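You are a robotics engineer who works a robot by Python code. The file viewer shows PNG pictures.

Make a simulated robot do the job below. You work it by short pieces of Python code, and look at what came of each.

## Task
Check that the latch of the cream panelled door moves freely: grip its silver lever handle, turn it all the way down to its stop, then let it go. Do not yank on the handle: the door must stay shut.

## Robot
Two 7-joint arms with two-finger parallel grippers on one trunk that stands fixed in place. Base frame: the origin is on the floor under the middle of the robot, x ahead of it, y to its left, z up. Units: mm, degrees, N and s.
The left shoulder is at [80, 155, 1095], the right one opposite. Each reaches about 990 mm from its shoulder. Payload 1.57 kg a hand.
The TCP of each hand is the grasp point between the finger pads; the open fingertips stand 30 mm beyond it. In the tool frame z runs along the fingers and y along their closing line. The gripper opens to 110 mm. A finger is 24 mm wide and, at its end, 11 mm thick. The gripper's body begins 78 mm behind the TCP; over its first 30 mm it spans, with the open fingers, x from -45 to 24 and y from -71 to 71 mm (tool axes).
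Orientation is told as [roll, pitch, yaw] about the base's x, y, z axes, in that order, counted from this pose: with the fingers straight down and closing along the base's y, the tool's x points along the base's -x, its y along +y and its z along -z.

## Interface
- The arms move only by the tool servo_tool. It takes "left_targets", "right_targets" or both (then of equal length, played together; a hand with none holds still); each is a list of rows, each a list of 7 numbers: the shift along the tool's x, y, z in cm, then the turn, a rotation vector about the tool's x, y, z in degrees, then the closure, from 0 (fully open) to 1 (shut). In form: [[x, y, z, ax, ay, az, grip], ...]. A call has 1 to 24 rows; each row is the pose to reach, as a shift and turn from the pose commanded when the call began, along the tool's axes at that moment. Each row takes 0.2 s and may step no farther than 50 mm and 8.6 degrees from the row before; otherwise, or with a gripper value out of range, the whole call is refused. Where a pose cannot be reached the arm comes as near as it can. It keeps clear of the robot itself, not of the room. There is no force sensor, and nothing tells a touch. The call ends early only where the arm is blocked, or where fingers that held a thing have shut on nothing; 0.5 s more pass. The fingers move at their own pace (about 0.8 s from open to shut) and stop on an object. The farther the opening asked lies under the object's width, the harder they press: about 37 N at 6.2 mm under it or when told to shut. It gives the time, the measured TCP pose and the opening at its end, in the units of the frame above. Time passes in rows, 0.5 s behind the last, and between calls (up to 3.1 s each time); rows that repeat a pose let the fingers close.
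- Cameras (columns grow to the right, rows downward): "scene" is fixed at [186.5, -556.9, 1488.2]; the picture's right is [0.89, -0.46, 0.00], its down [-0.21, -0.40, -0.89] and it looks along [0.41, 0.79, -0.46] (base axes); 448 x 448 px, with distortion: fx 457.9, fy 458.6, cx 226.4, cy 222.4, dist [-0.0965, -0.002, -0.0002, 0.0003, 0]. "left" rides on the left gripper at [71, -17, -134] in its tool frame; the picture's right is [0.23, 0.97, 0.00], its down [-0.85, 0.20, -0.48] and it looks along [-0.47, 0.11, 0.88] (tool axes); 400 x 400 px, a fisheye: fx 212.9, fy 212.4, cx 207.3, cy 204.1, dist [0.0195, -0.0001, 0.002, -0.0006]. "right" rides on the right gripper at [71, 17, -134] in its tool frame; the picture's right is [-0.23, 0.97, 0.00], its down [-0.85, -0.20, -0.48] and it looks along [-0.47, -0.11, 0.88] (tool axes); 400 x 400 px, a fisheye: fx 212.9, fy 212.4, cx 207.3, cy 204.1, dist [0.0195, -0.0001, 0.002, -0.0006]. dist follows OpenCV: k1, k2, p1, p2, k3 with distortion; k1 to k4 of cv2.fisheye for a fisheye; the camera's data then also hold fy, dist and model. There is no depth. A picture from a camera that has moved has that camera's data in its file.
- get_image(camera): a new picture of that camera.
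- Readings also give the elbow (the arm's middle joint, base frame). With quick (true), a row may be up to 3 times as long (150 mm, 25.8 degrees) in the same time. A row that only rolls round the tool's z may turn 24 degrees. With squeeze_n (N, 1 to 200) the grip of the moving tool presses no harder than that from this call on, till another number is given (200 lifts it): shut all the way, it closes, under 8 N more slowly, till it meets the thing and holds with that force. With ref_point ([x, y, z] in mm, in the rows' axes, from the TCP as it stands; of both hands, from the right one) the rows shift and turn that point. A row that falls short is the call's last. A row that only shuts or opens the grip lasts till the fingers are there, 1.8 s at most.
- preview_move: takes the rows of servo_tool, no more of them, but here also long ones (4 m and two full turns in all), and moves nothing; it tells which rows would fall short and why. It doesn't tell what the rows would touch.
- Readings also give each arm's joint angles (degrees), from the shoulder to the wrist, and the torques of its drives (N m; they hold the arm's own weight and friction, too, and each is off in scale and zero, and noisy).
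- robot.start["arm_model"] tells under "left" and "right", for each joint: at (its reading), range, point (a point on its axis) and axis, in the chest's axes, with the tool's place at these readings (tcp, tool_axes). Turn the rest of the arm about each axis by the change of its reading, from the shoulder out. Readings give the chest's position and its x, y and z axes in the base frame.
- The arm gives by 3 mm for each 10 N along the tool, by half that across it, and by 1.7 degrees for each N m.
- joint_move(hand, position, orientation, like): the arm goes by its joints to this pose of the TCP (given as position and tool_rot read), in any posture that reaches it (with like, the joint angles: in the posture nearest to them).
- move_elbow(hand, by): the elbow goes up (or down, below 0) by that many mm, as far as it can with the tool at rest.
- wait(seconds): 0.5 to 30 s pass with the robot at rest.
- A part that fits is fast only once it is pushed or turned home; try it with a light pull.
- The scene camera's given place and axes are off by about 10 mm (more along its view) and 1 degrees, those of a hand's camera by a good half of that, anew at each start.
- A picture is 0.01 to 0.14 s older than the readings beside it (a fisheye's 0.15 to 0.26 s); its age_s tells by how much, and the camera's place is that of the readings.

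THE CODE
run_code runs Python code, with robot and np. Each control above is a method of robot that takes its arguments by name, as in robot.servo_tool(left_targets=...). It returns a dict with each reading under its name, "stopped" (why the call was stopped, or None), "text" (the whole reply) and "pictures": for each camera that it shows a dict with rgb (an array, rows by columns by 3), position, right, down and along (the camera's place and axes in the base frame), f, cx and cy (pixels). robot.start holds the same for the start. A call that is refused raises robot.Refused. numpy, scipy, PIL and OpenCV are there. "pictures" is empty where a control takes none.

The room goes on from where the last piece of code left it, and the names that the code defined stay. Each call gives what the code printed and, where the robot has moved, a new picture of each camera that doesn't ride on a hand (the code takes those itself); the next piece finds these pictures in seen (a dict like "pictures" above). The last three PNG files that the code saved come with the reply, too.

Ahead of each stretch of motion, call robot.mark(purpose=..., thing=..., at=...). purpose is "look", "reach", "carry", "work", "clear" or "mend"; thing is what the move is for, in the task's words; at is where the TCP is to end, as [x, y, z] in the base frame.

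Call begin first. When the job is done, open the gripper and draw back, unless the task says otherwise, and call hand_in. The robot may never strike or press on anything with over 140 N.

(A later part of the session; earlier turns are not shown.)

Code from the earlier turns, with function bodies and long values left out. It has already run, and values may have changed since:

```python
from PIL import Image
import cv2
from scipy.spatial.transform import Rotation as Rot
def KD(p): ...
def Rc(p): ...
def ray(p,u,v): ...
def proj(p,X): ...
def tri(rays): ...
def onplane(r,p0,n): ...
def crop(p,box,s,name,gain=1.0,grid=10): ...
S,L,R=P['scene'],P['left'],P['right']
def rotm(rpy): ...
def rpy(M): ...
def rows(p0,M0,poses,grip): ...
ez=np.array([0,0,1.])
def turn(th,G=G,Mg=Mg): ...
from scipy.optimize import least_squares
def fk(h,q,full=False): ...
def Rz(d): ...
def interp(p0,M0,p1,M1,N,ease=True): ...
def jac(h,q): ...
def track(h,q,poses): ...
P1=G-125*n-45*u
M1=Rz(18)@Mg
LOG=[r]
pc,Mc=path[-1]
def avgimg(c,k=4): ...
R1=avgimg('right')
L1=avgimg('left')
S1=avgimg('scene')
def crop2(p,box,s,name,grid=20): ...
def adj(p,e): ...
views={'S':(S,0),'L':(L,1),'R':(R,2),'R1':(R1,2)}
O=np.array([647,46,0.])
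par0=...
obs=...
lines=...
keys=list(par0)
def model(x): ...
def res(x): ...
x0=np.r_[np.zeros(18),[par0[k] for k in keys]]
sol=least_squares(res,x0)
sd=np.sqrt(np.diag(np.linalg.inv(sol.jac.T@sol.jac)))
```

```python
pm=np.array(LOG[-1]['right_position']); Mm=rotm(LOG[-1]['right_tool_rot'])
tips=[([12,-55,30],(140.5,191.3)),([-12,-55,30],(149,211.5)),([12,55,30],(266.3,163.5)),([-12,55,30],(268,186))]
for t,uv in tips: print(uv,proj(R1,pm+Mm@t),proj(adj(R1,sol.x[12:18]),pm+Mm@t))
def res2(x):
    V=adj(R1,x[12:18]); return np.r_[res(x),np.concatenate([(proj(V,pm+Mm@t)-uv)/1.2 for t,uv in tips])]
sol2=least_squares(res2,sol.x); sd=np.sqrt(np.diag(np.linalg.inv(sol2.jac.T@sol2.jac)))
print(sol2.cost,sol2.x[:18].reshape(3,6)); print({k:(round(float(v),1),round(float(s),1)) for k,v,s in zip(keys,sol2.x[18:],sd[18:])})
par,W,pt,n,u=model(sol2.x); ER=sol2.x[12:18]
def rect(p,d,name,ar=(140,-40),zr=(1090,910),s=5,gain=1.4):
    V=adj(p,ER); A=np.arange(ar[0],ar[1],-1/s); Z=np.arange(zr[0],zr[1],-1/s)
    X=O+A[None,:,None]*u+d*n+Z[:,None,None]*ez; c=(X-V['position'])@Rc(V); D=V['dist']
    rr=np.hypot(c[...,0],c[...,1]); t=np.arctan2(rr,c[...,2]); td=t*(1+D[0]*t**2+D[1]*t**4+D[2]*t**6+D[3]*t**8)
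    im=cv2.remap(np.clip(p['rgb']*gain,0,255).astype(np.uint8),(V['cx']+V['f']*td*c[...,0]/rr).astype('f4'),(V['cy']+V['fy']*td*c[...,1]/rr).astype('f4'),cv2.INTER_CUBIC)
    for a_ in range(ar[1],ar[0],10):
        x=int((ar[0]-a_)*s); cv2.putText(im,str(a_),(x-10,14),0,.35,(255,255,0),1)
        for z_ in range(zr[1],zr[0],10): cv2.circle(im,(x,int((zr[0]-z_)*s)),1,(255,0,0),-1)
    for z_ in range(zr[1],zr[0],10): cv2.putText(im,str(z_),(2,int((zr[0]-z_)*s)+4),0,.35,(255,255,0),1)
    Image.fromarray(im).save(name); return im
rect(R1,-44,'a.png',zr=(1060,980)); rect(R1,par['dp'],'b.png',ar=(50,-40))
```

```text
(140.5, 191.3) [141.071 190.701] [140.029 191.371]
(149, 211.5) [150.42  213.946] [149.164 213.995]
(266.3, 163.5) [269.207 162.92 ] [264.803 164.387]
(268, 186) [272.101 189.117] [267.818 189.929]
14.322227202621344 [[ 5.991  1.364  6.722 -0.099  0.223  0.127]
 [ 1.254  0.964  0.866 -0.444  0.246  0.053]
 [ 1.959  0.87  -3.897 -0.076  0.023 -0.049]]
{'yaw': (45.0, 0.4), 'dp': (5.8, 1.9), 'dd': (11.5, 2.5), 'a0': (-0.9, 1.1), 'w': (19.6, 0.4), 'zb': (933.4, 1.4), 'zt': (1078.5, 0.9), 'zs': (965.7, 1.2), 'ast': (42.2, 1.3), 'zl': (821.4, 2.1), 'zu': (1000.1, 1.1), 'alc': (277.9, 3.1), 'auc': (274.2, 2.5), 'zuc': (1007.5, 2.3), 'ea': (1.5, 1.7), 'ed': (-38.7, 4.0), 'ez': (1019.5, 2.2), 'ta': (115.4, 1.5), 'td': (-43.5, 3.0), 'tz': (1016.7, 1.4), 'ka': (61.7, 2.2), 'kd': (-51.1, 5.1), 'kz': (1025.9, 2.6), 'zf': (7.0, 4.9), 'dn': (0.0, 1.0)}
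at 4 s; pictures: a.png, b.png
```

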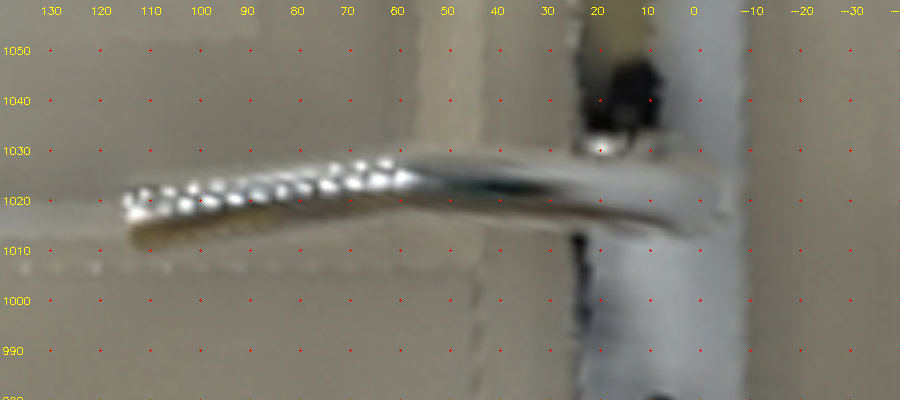

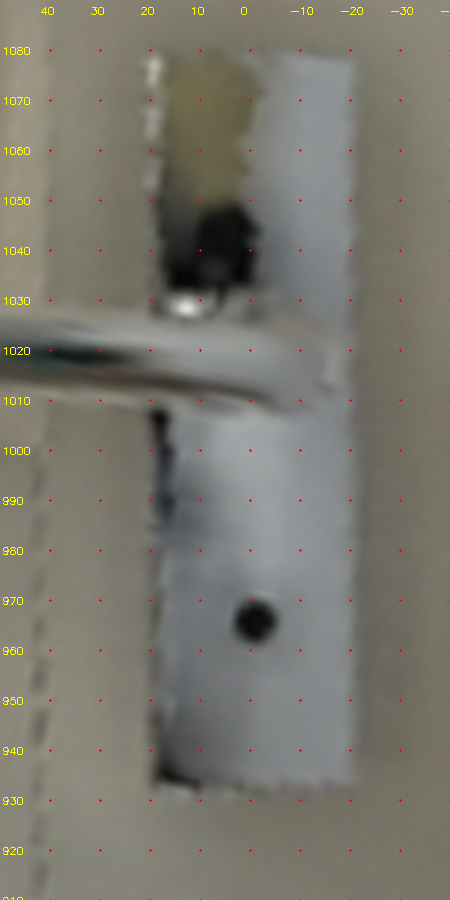

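```python
piv=W(-1,-44,1020.5); G=W(82,-44,1021.3); Msq=np.array([u,ez,n]).T
def Qn(th): return Rot.from_rotvec(-n*np.radians(th)).as_matrix()
Mg=Qn(8)@Msq
def turn(th): return piv+Qn(th)@(G-piv),Qn(th)@Mg
path=interp(pc,Mc,G,Mg,8)
print(robot.preview_move(right_targets=rows(pc,Mc,path+[turn(t) for t in range(10,81,10)],0.5))['text'])
pv=robot.preview_move(right_targets=rows(pc,Mc,path+[turn(t) for t in range(10,61,10)],0.5))['text']; print(pv)
if 'every row' in pv:
    robot.mark(purpose='reach',thing='silver lever handle',at=[float(x) for x in G])
    r=robot.servo_tool(right_targets=rows(pc,Mc,path,list(np.linspace(0.08,0.6,8))))
    print(r['text']); LOG.append(r); pc,Mc=path[-1]; print(pc,rpy(Mc))
    R2=avgimg('right'); L2=avgimg('left')
    crop(R2,(0,0,400,400),2,'a.png',1.3,50); crop(L2,(40,130,200,260),5,'b.png',1.3,20); rect(R2,-44,'c.png',zr=(1060,980))
```

```text
every row is in reach
every row is in reach
time: 6.5
left_position: [383.6, 204.0, 1259.4]
left_tool_rot: [0.1, 0.2, 0.0]
left_gripper_width: 110.0
left_joint angles: [-5.5, -12.6, -1.6, 105.9, -9.5, 87.4, 4.5]
left_joint torques: [-0.52, -4.51, 1.16, -8.32, 0.21, -0.06, 0.02]
left_elbow: [35.0, 221.1, 1479.3]
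right_position: [557.0, 75.0, 1021.1]
right_tool_rot: [89.9, -8.4, -45.0]
right_gripper_width: 44.3
right_joint angles: [11.0, 43.7, 21.2, 142.0, 142.8, 77.3, -118.7]
right_joint torques: [-4.24, -14.82, 2.53, -0.2, -0.58, 1.33, -0.09]
right_elbow: [374.3, -237.8, 1344.6]
right joints allow a turn about the tool's z of: [350.0, -110.0]
chest position: [82.7, 0.3, 1094.9]
chest axes: [[1.0, -0.0001, -0.0025], [0.0001, 1.0, -0.0003], [0.0025, 0.0003, 1.0]]
[ 557.922   72.929 1021.3  ] [ 90.     -8.    -45.038]
at 7 s; pictures: scene, a.png, b.png, c.png
```

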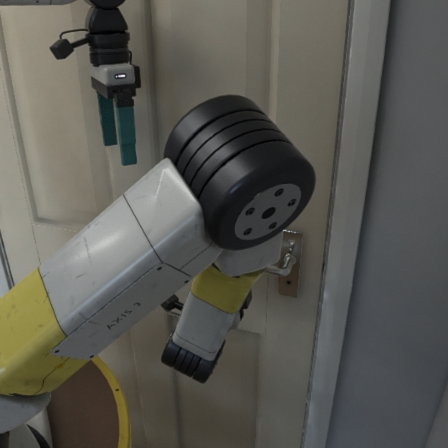

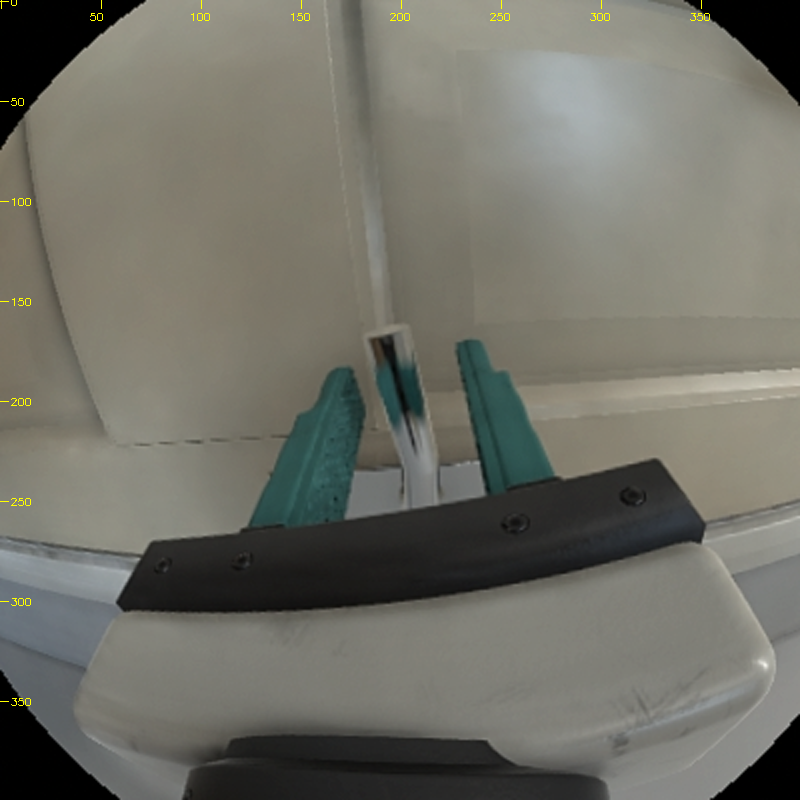

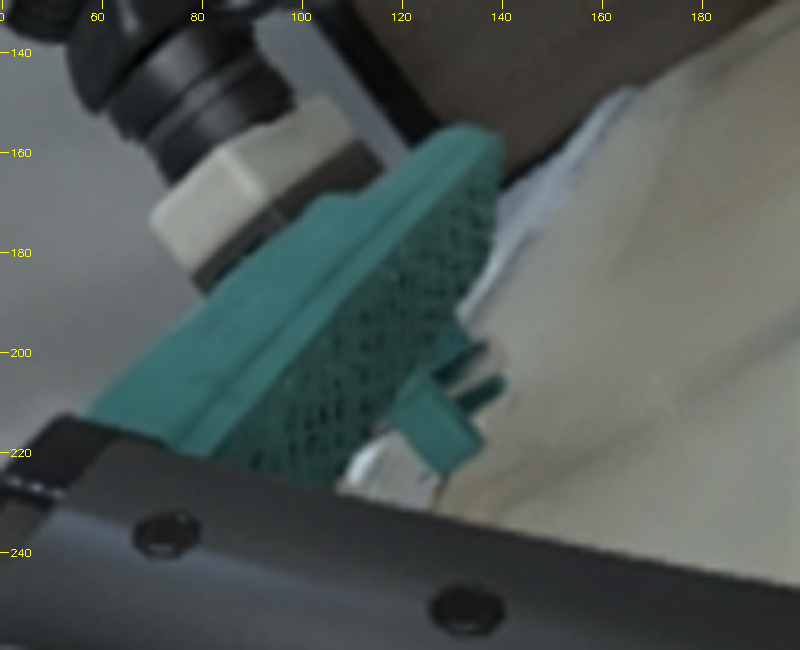

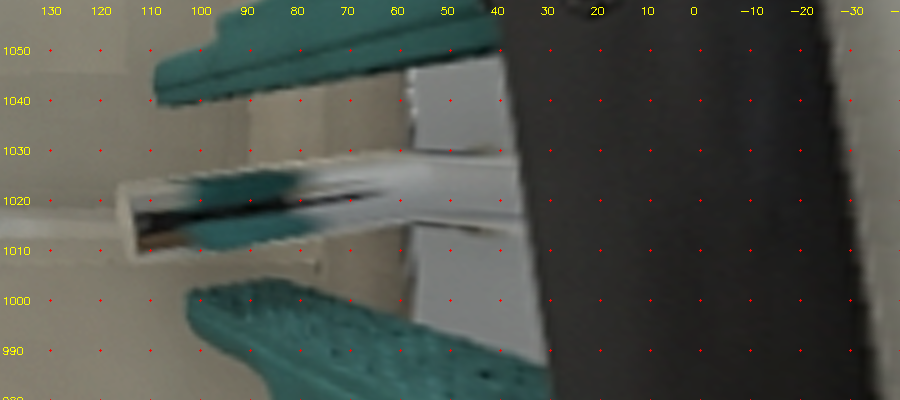

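```python
def report(r,th):
    q=r['right_joint angles']; tau=np.array(r['right_joint torques']); p,M=turn(th)
    pm=np.array(r['right_position']); Mm=rotm(r['right_tool_rot'])
    rad=Qn(th)@u; tan=-(Qn(th)@ez)
    J=jac('right',q); dt=tau-np.array(LOG[1]['right_joint torques'])
    w=1/np.array([.6,.8,.5,.5,.15,.15,.1])
    A=np.c_[J[:3].T@np.array([tan,rad,n]).T,J[3:].T@(-n)]
    F=np.linalg.lstsq(A*w[:,None],dt*w,rcond=None)[0]
    v=pm-piv
    print(f"cmd {th} pos-angle {np.degrees(np.arctan2(-v[2],v@u))+0.55:.1f} roll {-(Rot.from_matrix(Mm@Mg.T).as_rotvec(degrees=True)@n):.1f} err(t,r,n)",(np.array([tan,rad,n])@(pm-p)).round(1),'w',r['right_gripper_width'],'F(t,r,n),T',F.round(1),'tau',tau,r['stopped'])
    return F
robot.mark(purpose='reach',thing='silver lever handle',at=[float(x) for x in G])
r=robot.servo_tool(right_targets=[[0,0,0,0,0,0,1]]); LOG.append(r); report(r,0)
if 6<r['right_gripper_width']<22:
    robot.mark(purpose='work',thing='silver lever handle',at=[float(x) for x in turn(25)[0]])
    path=[turn(t) for t in (3,7.5,12,16.5,21,25)]
    r=robot.servo_tool(right_targets=rows(pc,Mc,path,1)); LOG.append(r); pc,Mc=path[-1]; TH=25; report(r,25); print(r['text'])
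R3=avgimg('right'); S3=avgimg('scene')
crop(R3,(0,0,400,400),2,'a.png',1.3,50); crop(S3,(215,215,345,325),7,'b.png',1.5); rect(R3,-44,'c.png')
```

```text
cmd 0 pos-angle 0.9 roll 0.1 err(t,r,n) [ 1.3  0.6 -1.2] w 15.8 F(t,r,n),T [-10.9   1.3  -0.4  -0.2] tau [ -5.54 -19.04   6.27  -1.43  -1.68   3.7    0.06] None
cmd 25 pos-angle 24.2 roll 24.1 err(t,r,n) [-1.2  1.9 -0.5] w 15.9 F(t,r,n),T [-6.3 -3.  -1.7  0.8] tau [ -4.9  -19.57   3.41  -1.35  -1.22   2.87  -0.87] None
time: 10.0
left_position: [383.8, 204.0, 1259.4]
left_tool_rot: [0.1, 0.2, 0.0]
left_gripper_width: 110.0
left_joint angles: [-5.5, -12.7, -1.6, 105.9, -9.5, 87.4, 4.4]
left_joint torques: [-0.9, -4.2, 1.41, -8.51, 0.11, -0.06, 0.06]
left_elbow: [35.0, 221.1, 1479.3]
right_position: [561.3, 68.9, 986.4]
right_tool_rot: [90.1, -32.1, -45.0]
right_gripper_width: 15.9
right_joint angles: [6.8, 48.9, 13.8, 139.8, 140.0, 82.8, -141.7]
right_joint torques: [-4.9, -19.57, 3.41, -1.35, -1.22, 2.87, -0.87]
right_elbow: [401.1, -217.7, 1317.4]
right joints allow a turn about the tool's z of: [360.0, -70.0]
chest position: [82.1, 1.2, 1094.2]
chest axes: [[1.0, 0.0, -0.0029], [0.0, 1.0, -0.0003], [0.0029, 0.0003, 1.0]]
at 10 s; pictures: scene, a.png, b.png, c.png
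```

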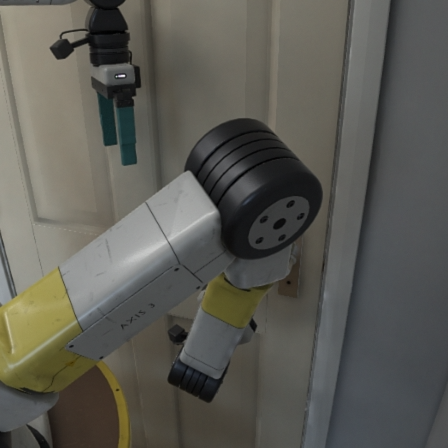

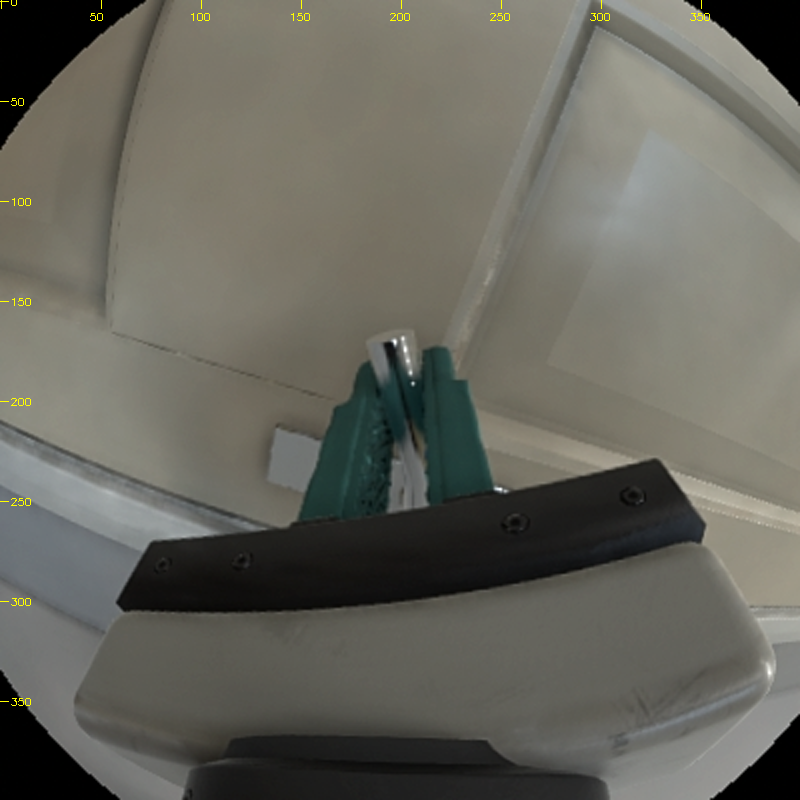

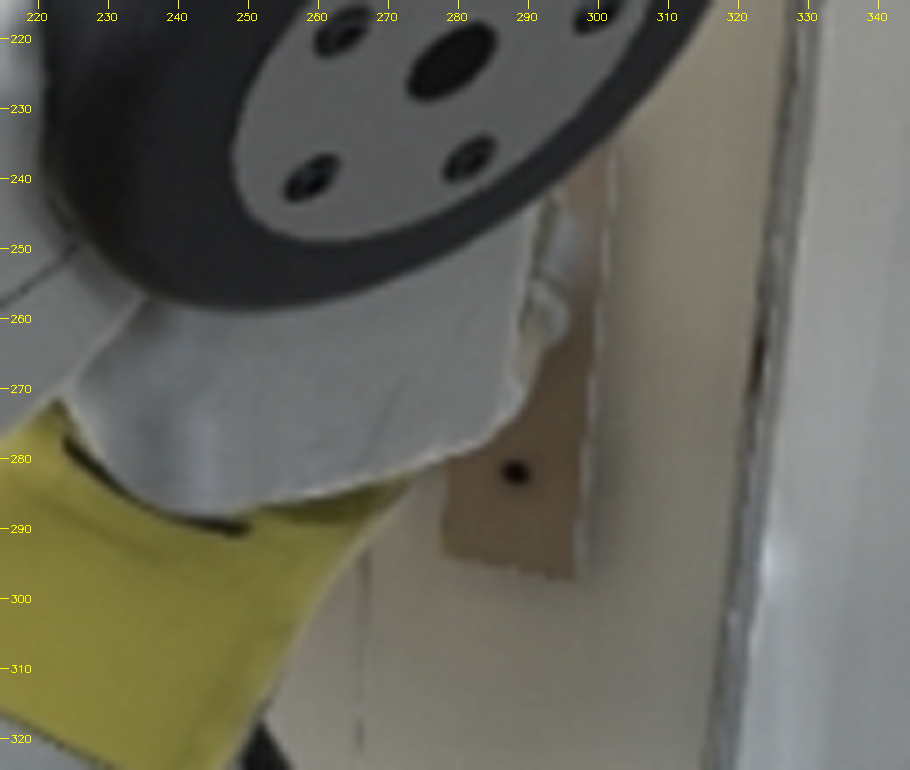

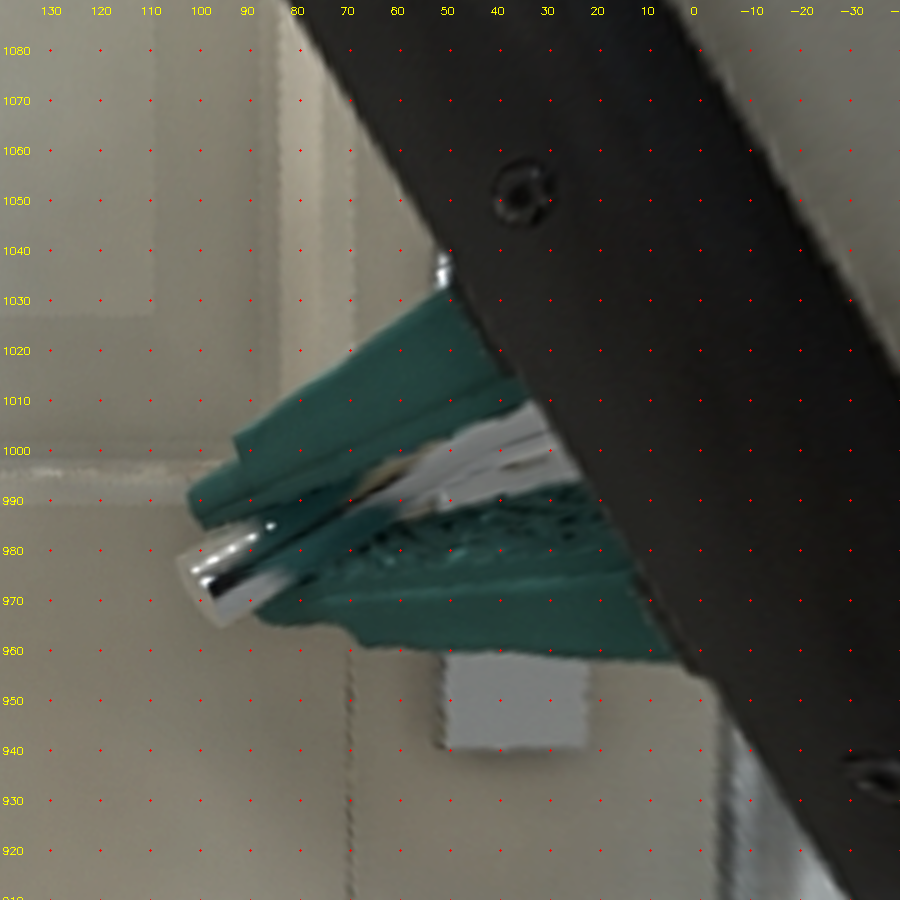

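```python
robot.mark(purpose='work',thing='silver lever handle',at=[float(x) for x in turn(46)[0]])
while TH<46:
    path=[turn(TH+3.5),turn(TH+7)]
    r=robot.servo_tool(right_targets=rows(pc,Mc,path,1)); LOG.append(r); pc,Mc=path[-1]; TH+=7
    F=report(r,TH); net=F[0]*.083+F[3]; print('net torque',net)
    lag=-(np.array(r['right_position'])-pc)@(-(Qn(TH)@ez))
    if r['stopped'] or net>1.8 or lag>3.2 or r['right_gripper_width']>17.5: break
print(r['text'])
R4=avgimg('right'); S4=avgimg('scene')
crop(R4,(0,0,400,400),2,'a.png',1.3,50); crop(S4,(215,215,345,325),7,'b.png',1.5); rect(R4,-44,'c.png')
```

```text
cmd 32 pos-angle 31.8 roll 31.0 err(t,r,n) [-0.3  1.7 -0.5] w 15.9 F(t,r,n),T [-4.8 -6.3 -0.6  0.6] tau [ -4.45 -20.4    2.67  -2.14  -0.48   3.23  -0.72] None
net torque 0.2417670703959075
cmd 39 pos-angle 37.8 roll 37.4 err(t,r,n) [-1.8  1.2 -0.9] w 15.9 F(t,r,n),T [-5.3 -8.3 -2.   0.9] tau [ -3.99 -22.14   2.48  -2.44  -0.57   3.64  -0.96] None
net torque 0.45438198076377545
cmd 46 pos-angle 41.8 roll 44.2 err(t,r,n) [-6.1  0.5  0. ] w 17.3 F(t,r,n),T [ 8.6 -5.2  0.3  1.2] tau [ -1.53 -17.7   -3.37  -3.55   1.81   1.46  -1.3 ] None
net torque 1.965641699323605
time: 12.4
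left_position: [383.2, 204.3, 1259.5]
left_tool_rot: [0.1, 0.2, 0.0]
left_gripper_width: 110.0
left_joint angles: [-5.5, -12.5, -1.6, 105.8, -9.5, 87.4, 4.4]
left_joint torques: [-0.89, -3.88, 1.42, -8.68, 0.18, -0.17, 0.07]
left_elbow: [33.7, 221.8, 1478.6]
right_position: [572.1, 58.8, 965.2]
right_tool_rot: [90.3, -52.2, -44.7]
right_gripper_width: 17.3
right_joint angles: [3.3, 51.7, 7.1, 136.7, 137.2, 85.9, -158.2]
right_joint torques: [-1.53, -17.7, -3.37, -3.55, 1.81, 1.46, -1.3]
right_elbow: [410.3, -202.9, 1303.4]
right joints allow a turn about the tool's z of: [360.0, -50.0]
chest position: [81.7, 1.1, 1095.0]
chest axes: [[1.0, 0.0001, -0.0019], [-0.0001, 1.0, -0.0005], [0.0019, 0.0005, 1.0]]
at 12 s; pictures: scene, a.png, b.png, c.png
```

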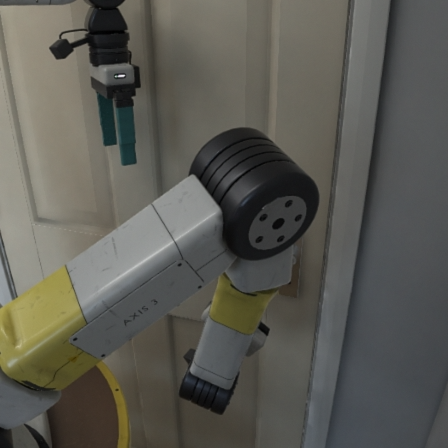

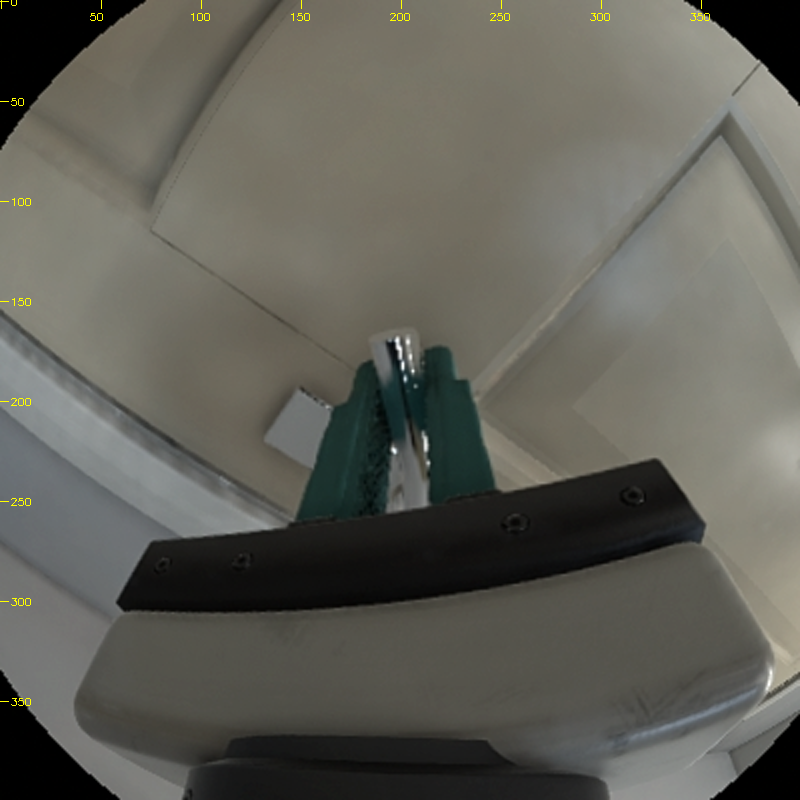

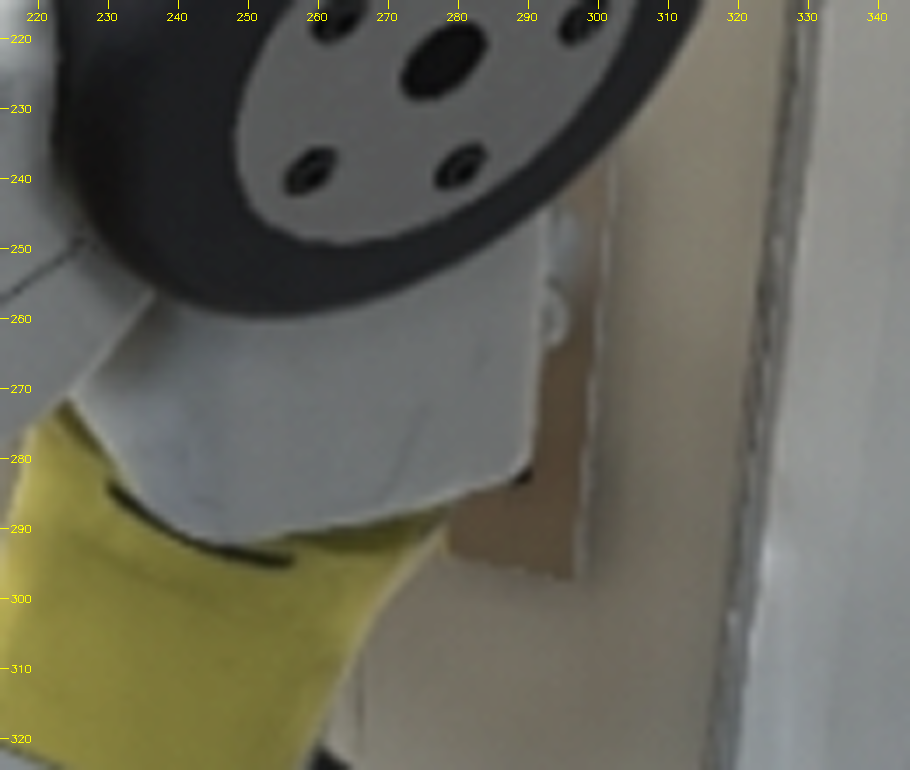

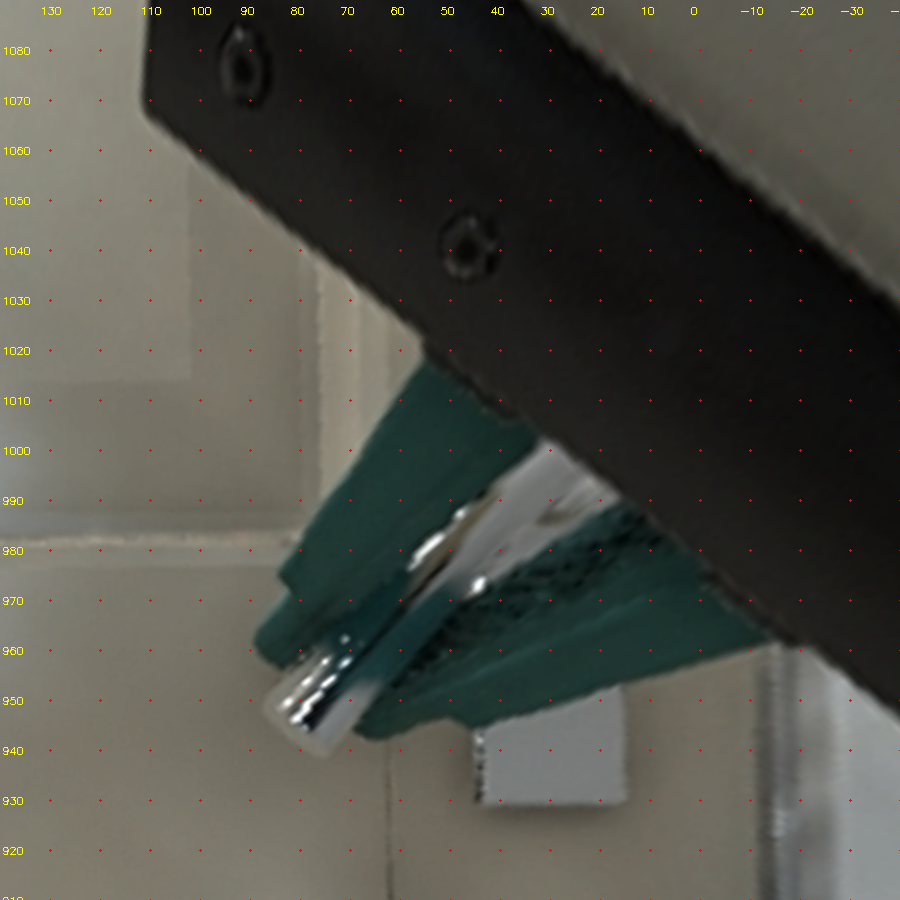

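```python
robot.mark(purpose='work',thing='silver lever handle',at=[float(x) for x in turn(49)[0]])
path=[turn(49)]
r=robot.servo_tool(right_targets=rows(pc,Mc,path,1)); LOG.append(r); pc,Mc=path[-1]; TH=49
F=report(r,TH); print('net torque',F[0]*.083+F[3]); print(r['text'])
R5=avgimg('right'); S5=avgimg('scene')
crop(S5,(215,215,345,325),7,'b.png',1.5)
i4=rect(R4,-44,'c.png',ar=(100,0),zr=(1010,920)); i5=rect(R5,-44,'c.png',ar=(100,0),zr=(1010,920)); Image.fromarray(np.hstack([i4,i5])).save('c.png')
```

```text
cmd 49 pos-angle 41.8 roll 46.8 err(t,r,n) [-10.4  -0.4   0.1] w 18.1 F(t,r,n),T [18.8 -0.3  0.9  1.3] tau [  1.55 -15.16  -7.01  -3.33   3.56  -0.67  -1.35] None
net torque 2.8673989065761036
time: 13.1
left_position: [383.6, 202.1, 1257.6]
left_tool_rot: [0.1, 0.2, 0.0]
left_gripper_width: 110.0
left_joint angles: [-5.5, -12.4, -1.6, 105.7, -9.5, 87.4, 4.4]
left_joint torques: [-0.9, -3.83, 1.55, -8.81, 0.17, -0.11, 0.02]
left_elbow: [35.1, 223.3, 1479.5]
right_position: [572.4, 58.6, 965.5]
right_tool_rot: [91.4, -54.8, -45.3]
right_gripper_width: 18.1
right_joint angles: [2.9, 52.0, 6.3, 136.2, 136.5, 86.6, -160.5]
right_joint torques: [1.55, -15.16, -7.01, -3.33, 3.56, -0.67, -1.35]
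right_elbow: [414.0, -201.9, 1303.8]
right joints allow a turn about the tool's z of: [360.0, -40.0]
chest position: [81.2, 1.2, 1095.1]
chest axes: [[1.0, 0.0001, -0.0014], [-0.0001, 1.0, -0.0006], [0.0014, 0.0006, 1.0]]
at 13 s; pictures: scene, b.png, c.png
```

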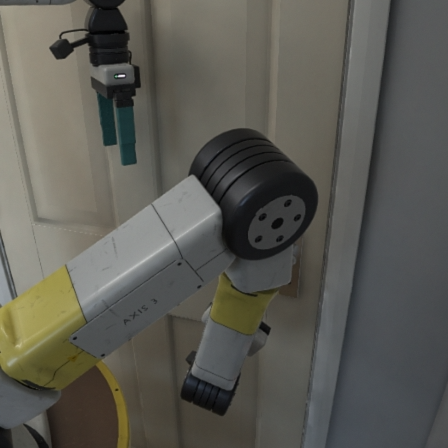

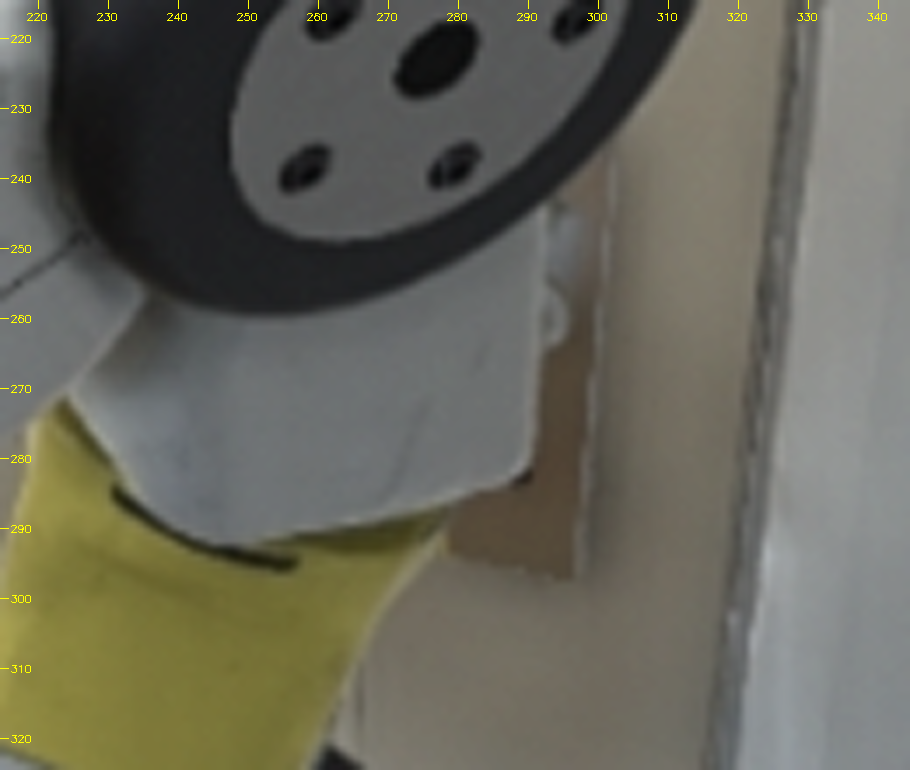

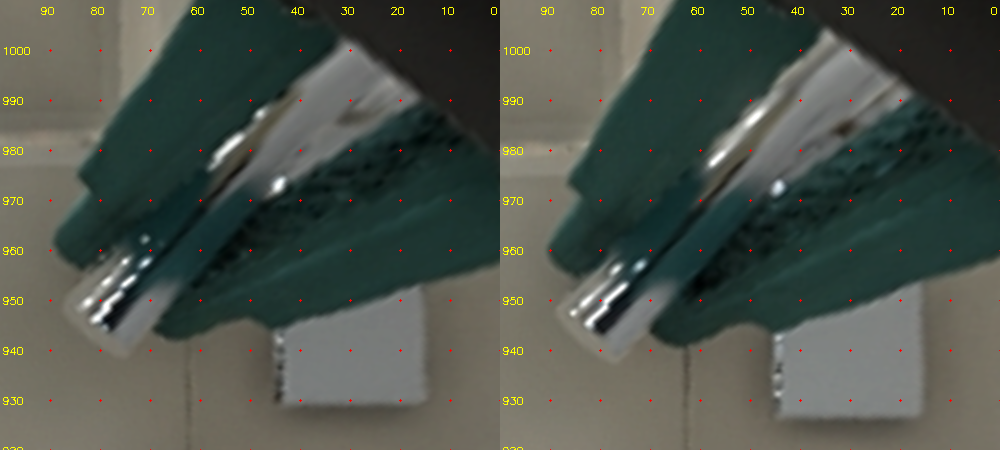

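```python
robot.mark(purpose='clear',thing='silver lever handle',at=[float(x) for x in turn(6)[0]])
path=[turn(t) for t in (43,36,29,22,15,10,6)]
r=robot.servo_tool(right_targets=rows(pc,Mc,path,[1,0.8,0.7,0.6,0.5,0.4,0.35])); LOG.append(r); pc,Mc=path[-1]; TH=6
F=report(r,TH); print(r['text'])
R6=avgimg('right'); S6=avgimg('scene')
crop(R6,(0,0,400,400),2,'a.png',1.3,50); crop(S6,(215,215,345,325),7,'b.png',1.5); rect(R6,-44,'c.png',zr=(1060,980))
```

```text
cmd 6 pos-angle 6.2 roll 6.3 err(t,r,n) [ 0.2  1.7 -0.2] w 72.0 F(t,r,n),T [-0.   0.4 -0.1  0. ] tau [ -4.59 -15.     2.05  -0.37  -0.78   1.28  -0.07] None
time: 15.0
left_position: [383.9, 201.6, 1257.5]
left_tool_rot: [0.1, 0.2, 0.0]
left_gripper_width: 110.0
left_joint angles: [-5.5, -12.6, -1.6, 105.8, -9.5, 87.4, 4.4]
left_joint torques: [-0.9, -4.48, 1.44, -8.13, 0.13, -0.08, 0.07]
left_elbow: [33.4, 223.9, 1481.3]
right_position: [556.8, 73.7, 1012.2]
right_tool_rot: [90.0, -14.3, -45.2]
right_gripper_width: 72.0
right_joint angles: [10.0, 45.1, 19.6, 141.8, 142.4, 79.1, -125.0]
right_joint torques: [-4.59, -15.0, 2.05, -0.37, -0.78, 1.28, -0.07]
right_elbow: [380.2, -236.2, 1337.2]
right joints allow a turn about the tool's z of: [360.0, -100.0]
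chest position: [82.1, -0.8, 1094.2]
chest axes: [[1.0, 0.0, -0.0025], [0.0, 1.0, -0.0002], [0.0025, 0.0002, 1.0]]
at 15 s; pictures: scene, a.png, b.png, c.png
```

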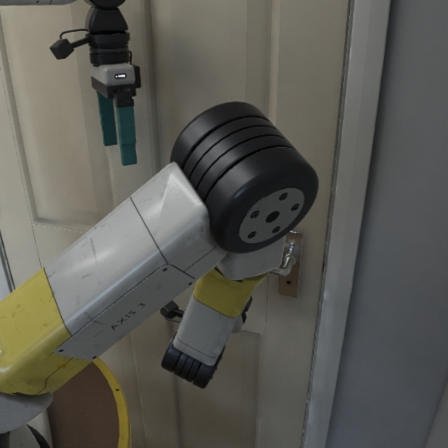

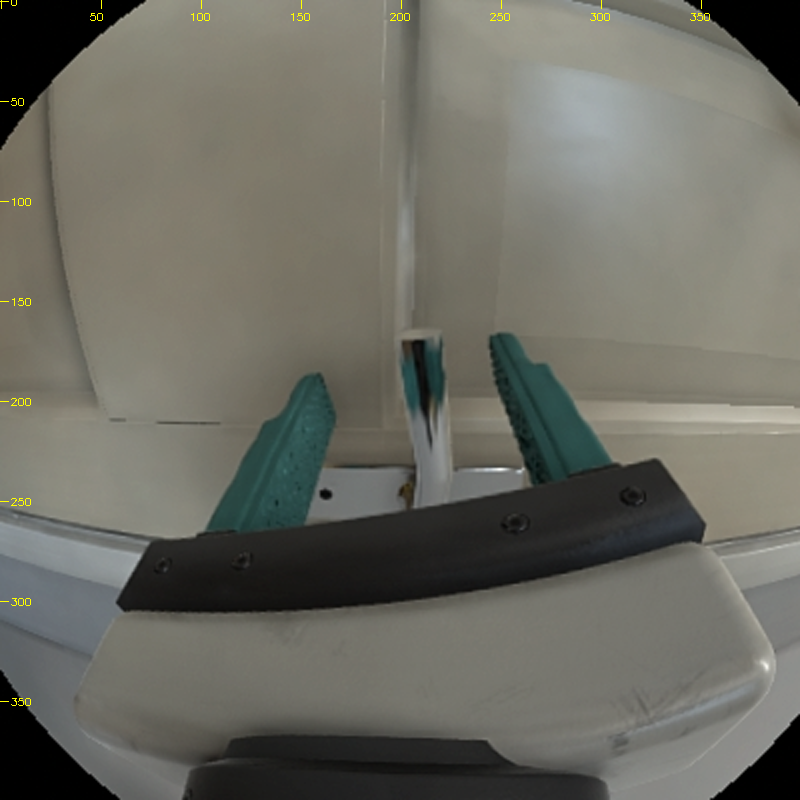

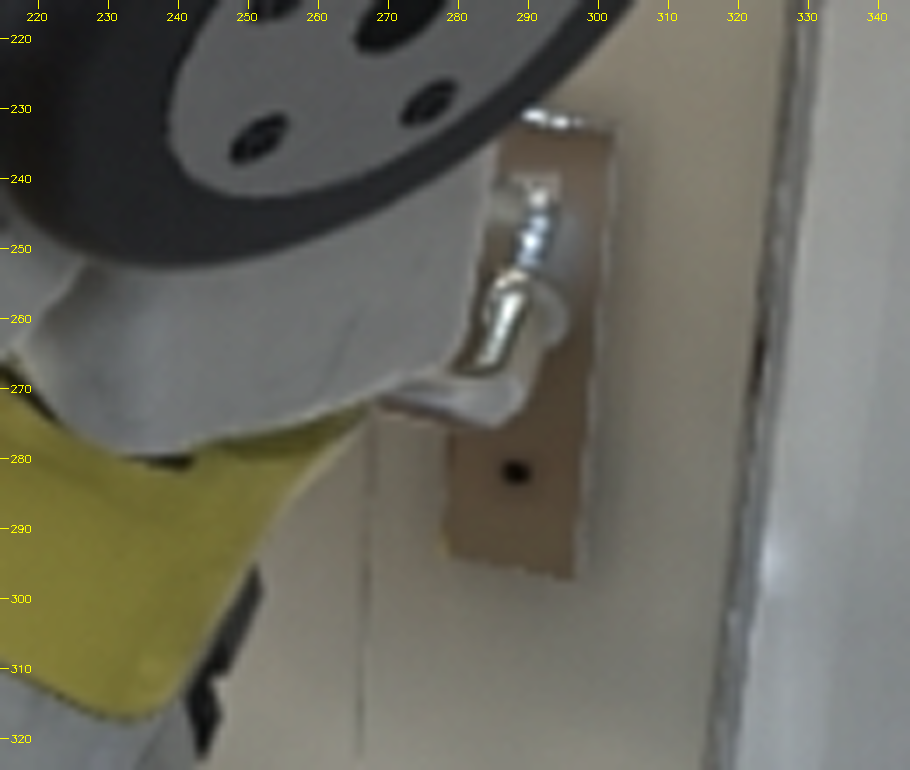

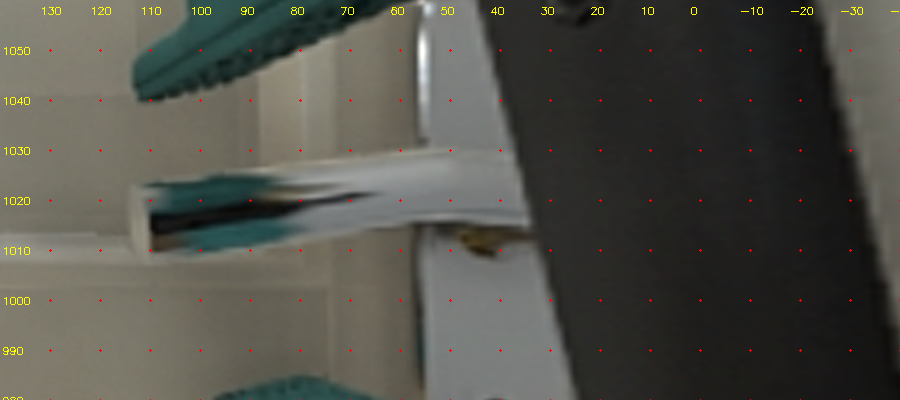

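```python
PE=P1-15*n-5*u; ME=Rz(2)@M1
path=interp(pc,Mc,PE,ME,7)
rw=rows(pc,Mc,path,[0.2,0.1,0,0,0,0,0])
pv=robot.preview_move(right_targets=rw)['text']; print(pv)
if 'every row' in pv:
    robot.mark(purpose='clear',thing='silver lever handle',at=[float(x) for x in PE])
    r=robot.servo_tool(right_targets=rw); LOG.append(r); pc,Mc=path[-1]; print(r['text'])
    R7=avgimg('right'); S7=avgimg('scene')
    crop(R7,(0,0,400,400),2,'a.png',1.3,50); rect(R7,-44,'c.png',zr=(1060,980))
    i1=crop(S1,(290,0,400,448),2,'b.png',1.5,50); i7=crop(S7,(290,0,400,448),2,'b.png',1.5,50); Image.fromarray(np.hstack([i1,i7])).save('b.png')
```

```text
every row is in reach
time: 16.9
left_position: [384.2, 201.6, 1258.7]
left_tool_rot: [0.1, 0.2, 0.0]
left_gripper_width: 110.0
left_joint angles: [-5.5, -12.6, -1.6, 105.8, -9.5, 87.4, 4.4]
left_joint torques: [-0.72, -4.47, 1.63, -8.38, 0.11, -0.12, 0.07]
left_elbow: [31.2, 222.5, 1479.3]
right_position: [494.8, -65.5, 1022.4]
right_tool_rot: [89.8, 0.0, -24.7]
right_gripper_width: 109.8
right_joint angles: [31.2, 36.8, 7.7, 137.1, 88.4, 77.1, -87.5]
right_joint torques: [-4.33, -14.42, 1.5, -0.22, -0.04, 1.38, -0.09]
right_elbow: [308.5, -332.5, 1362.7]
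right joints allow a turn about the tool's z of: [260.0, -80.0]
chest position: [81.9, -1.3, 1094.2]
chest axes: [[1.0, 0.0, -0.0024], [0.0, 1.0, 0.0003], [0.0024, -0.0003, 1.0]]
at 17 s; pictures: scene, a.png, c.png, b.png
```

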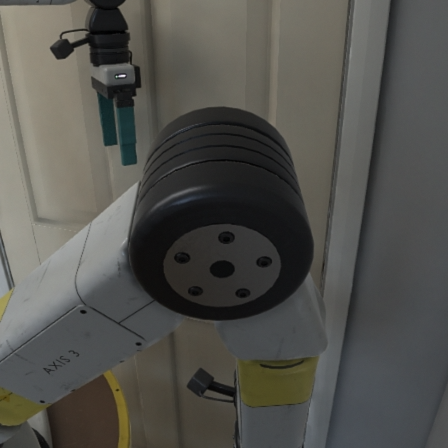

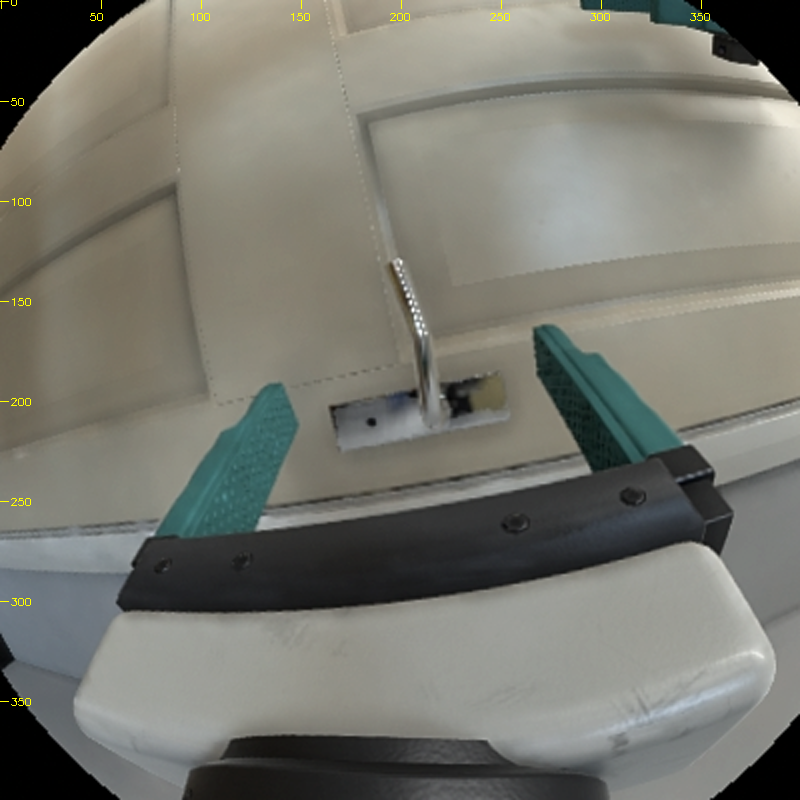

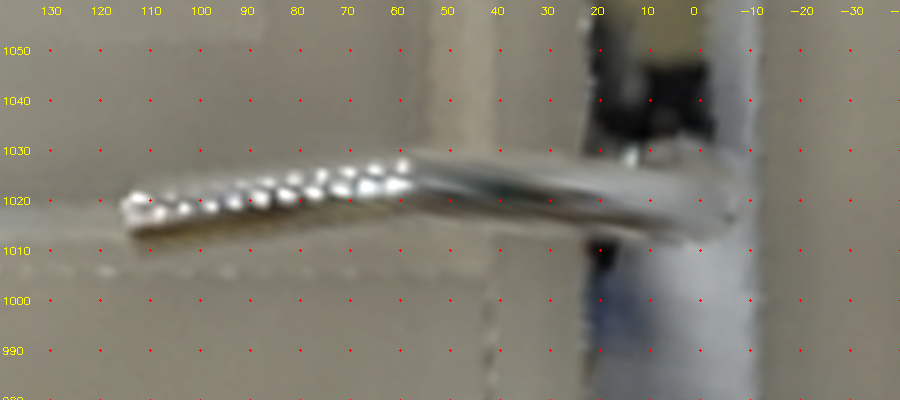

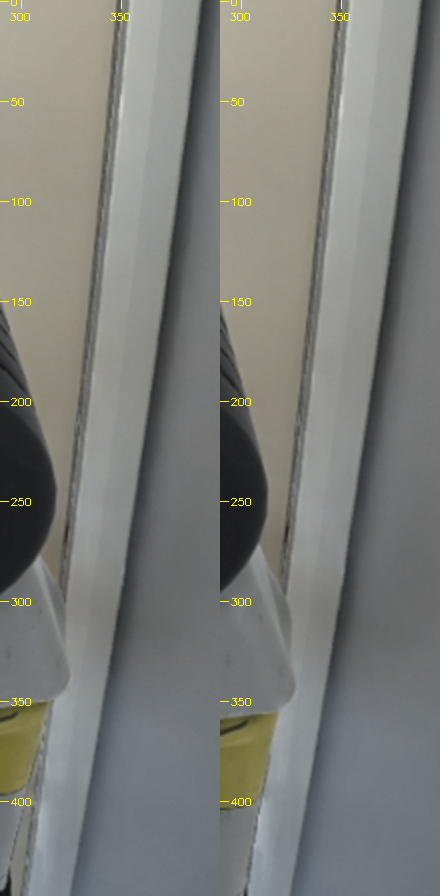

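Request:
hand_in()

```text
Handed in.
```

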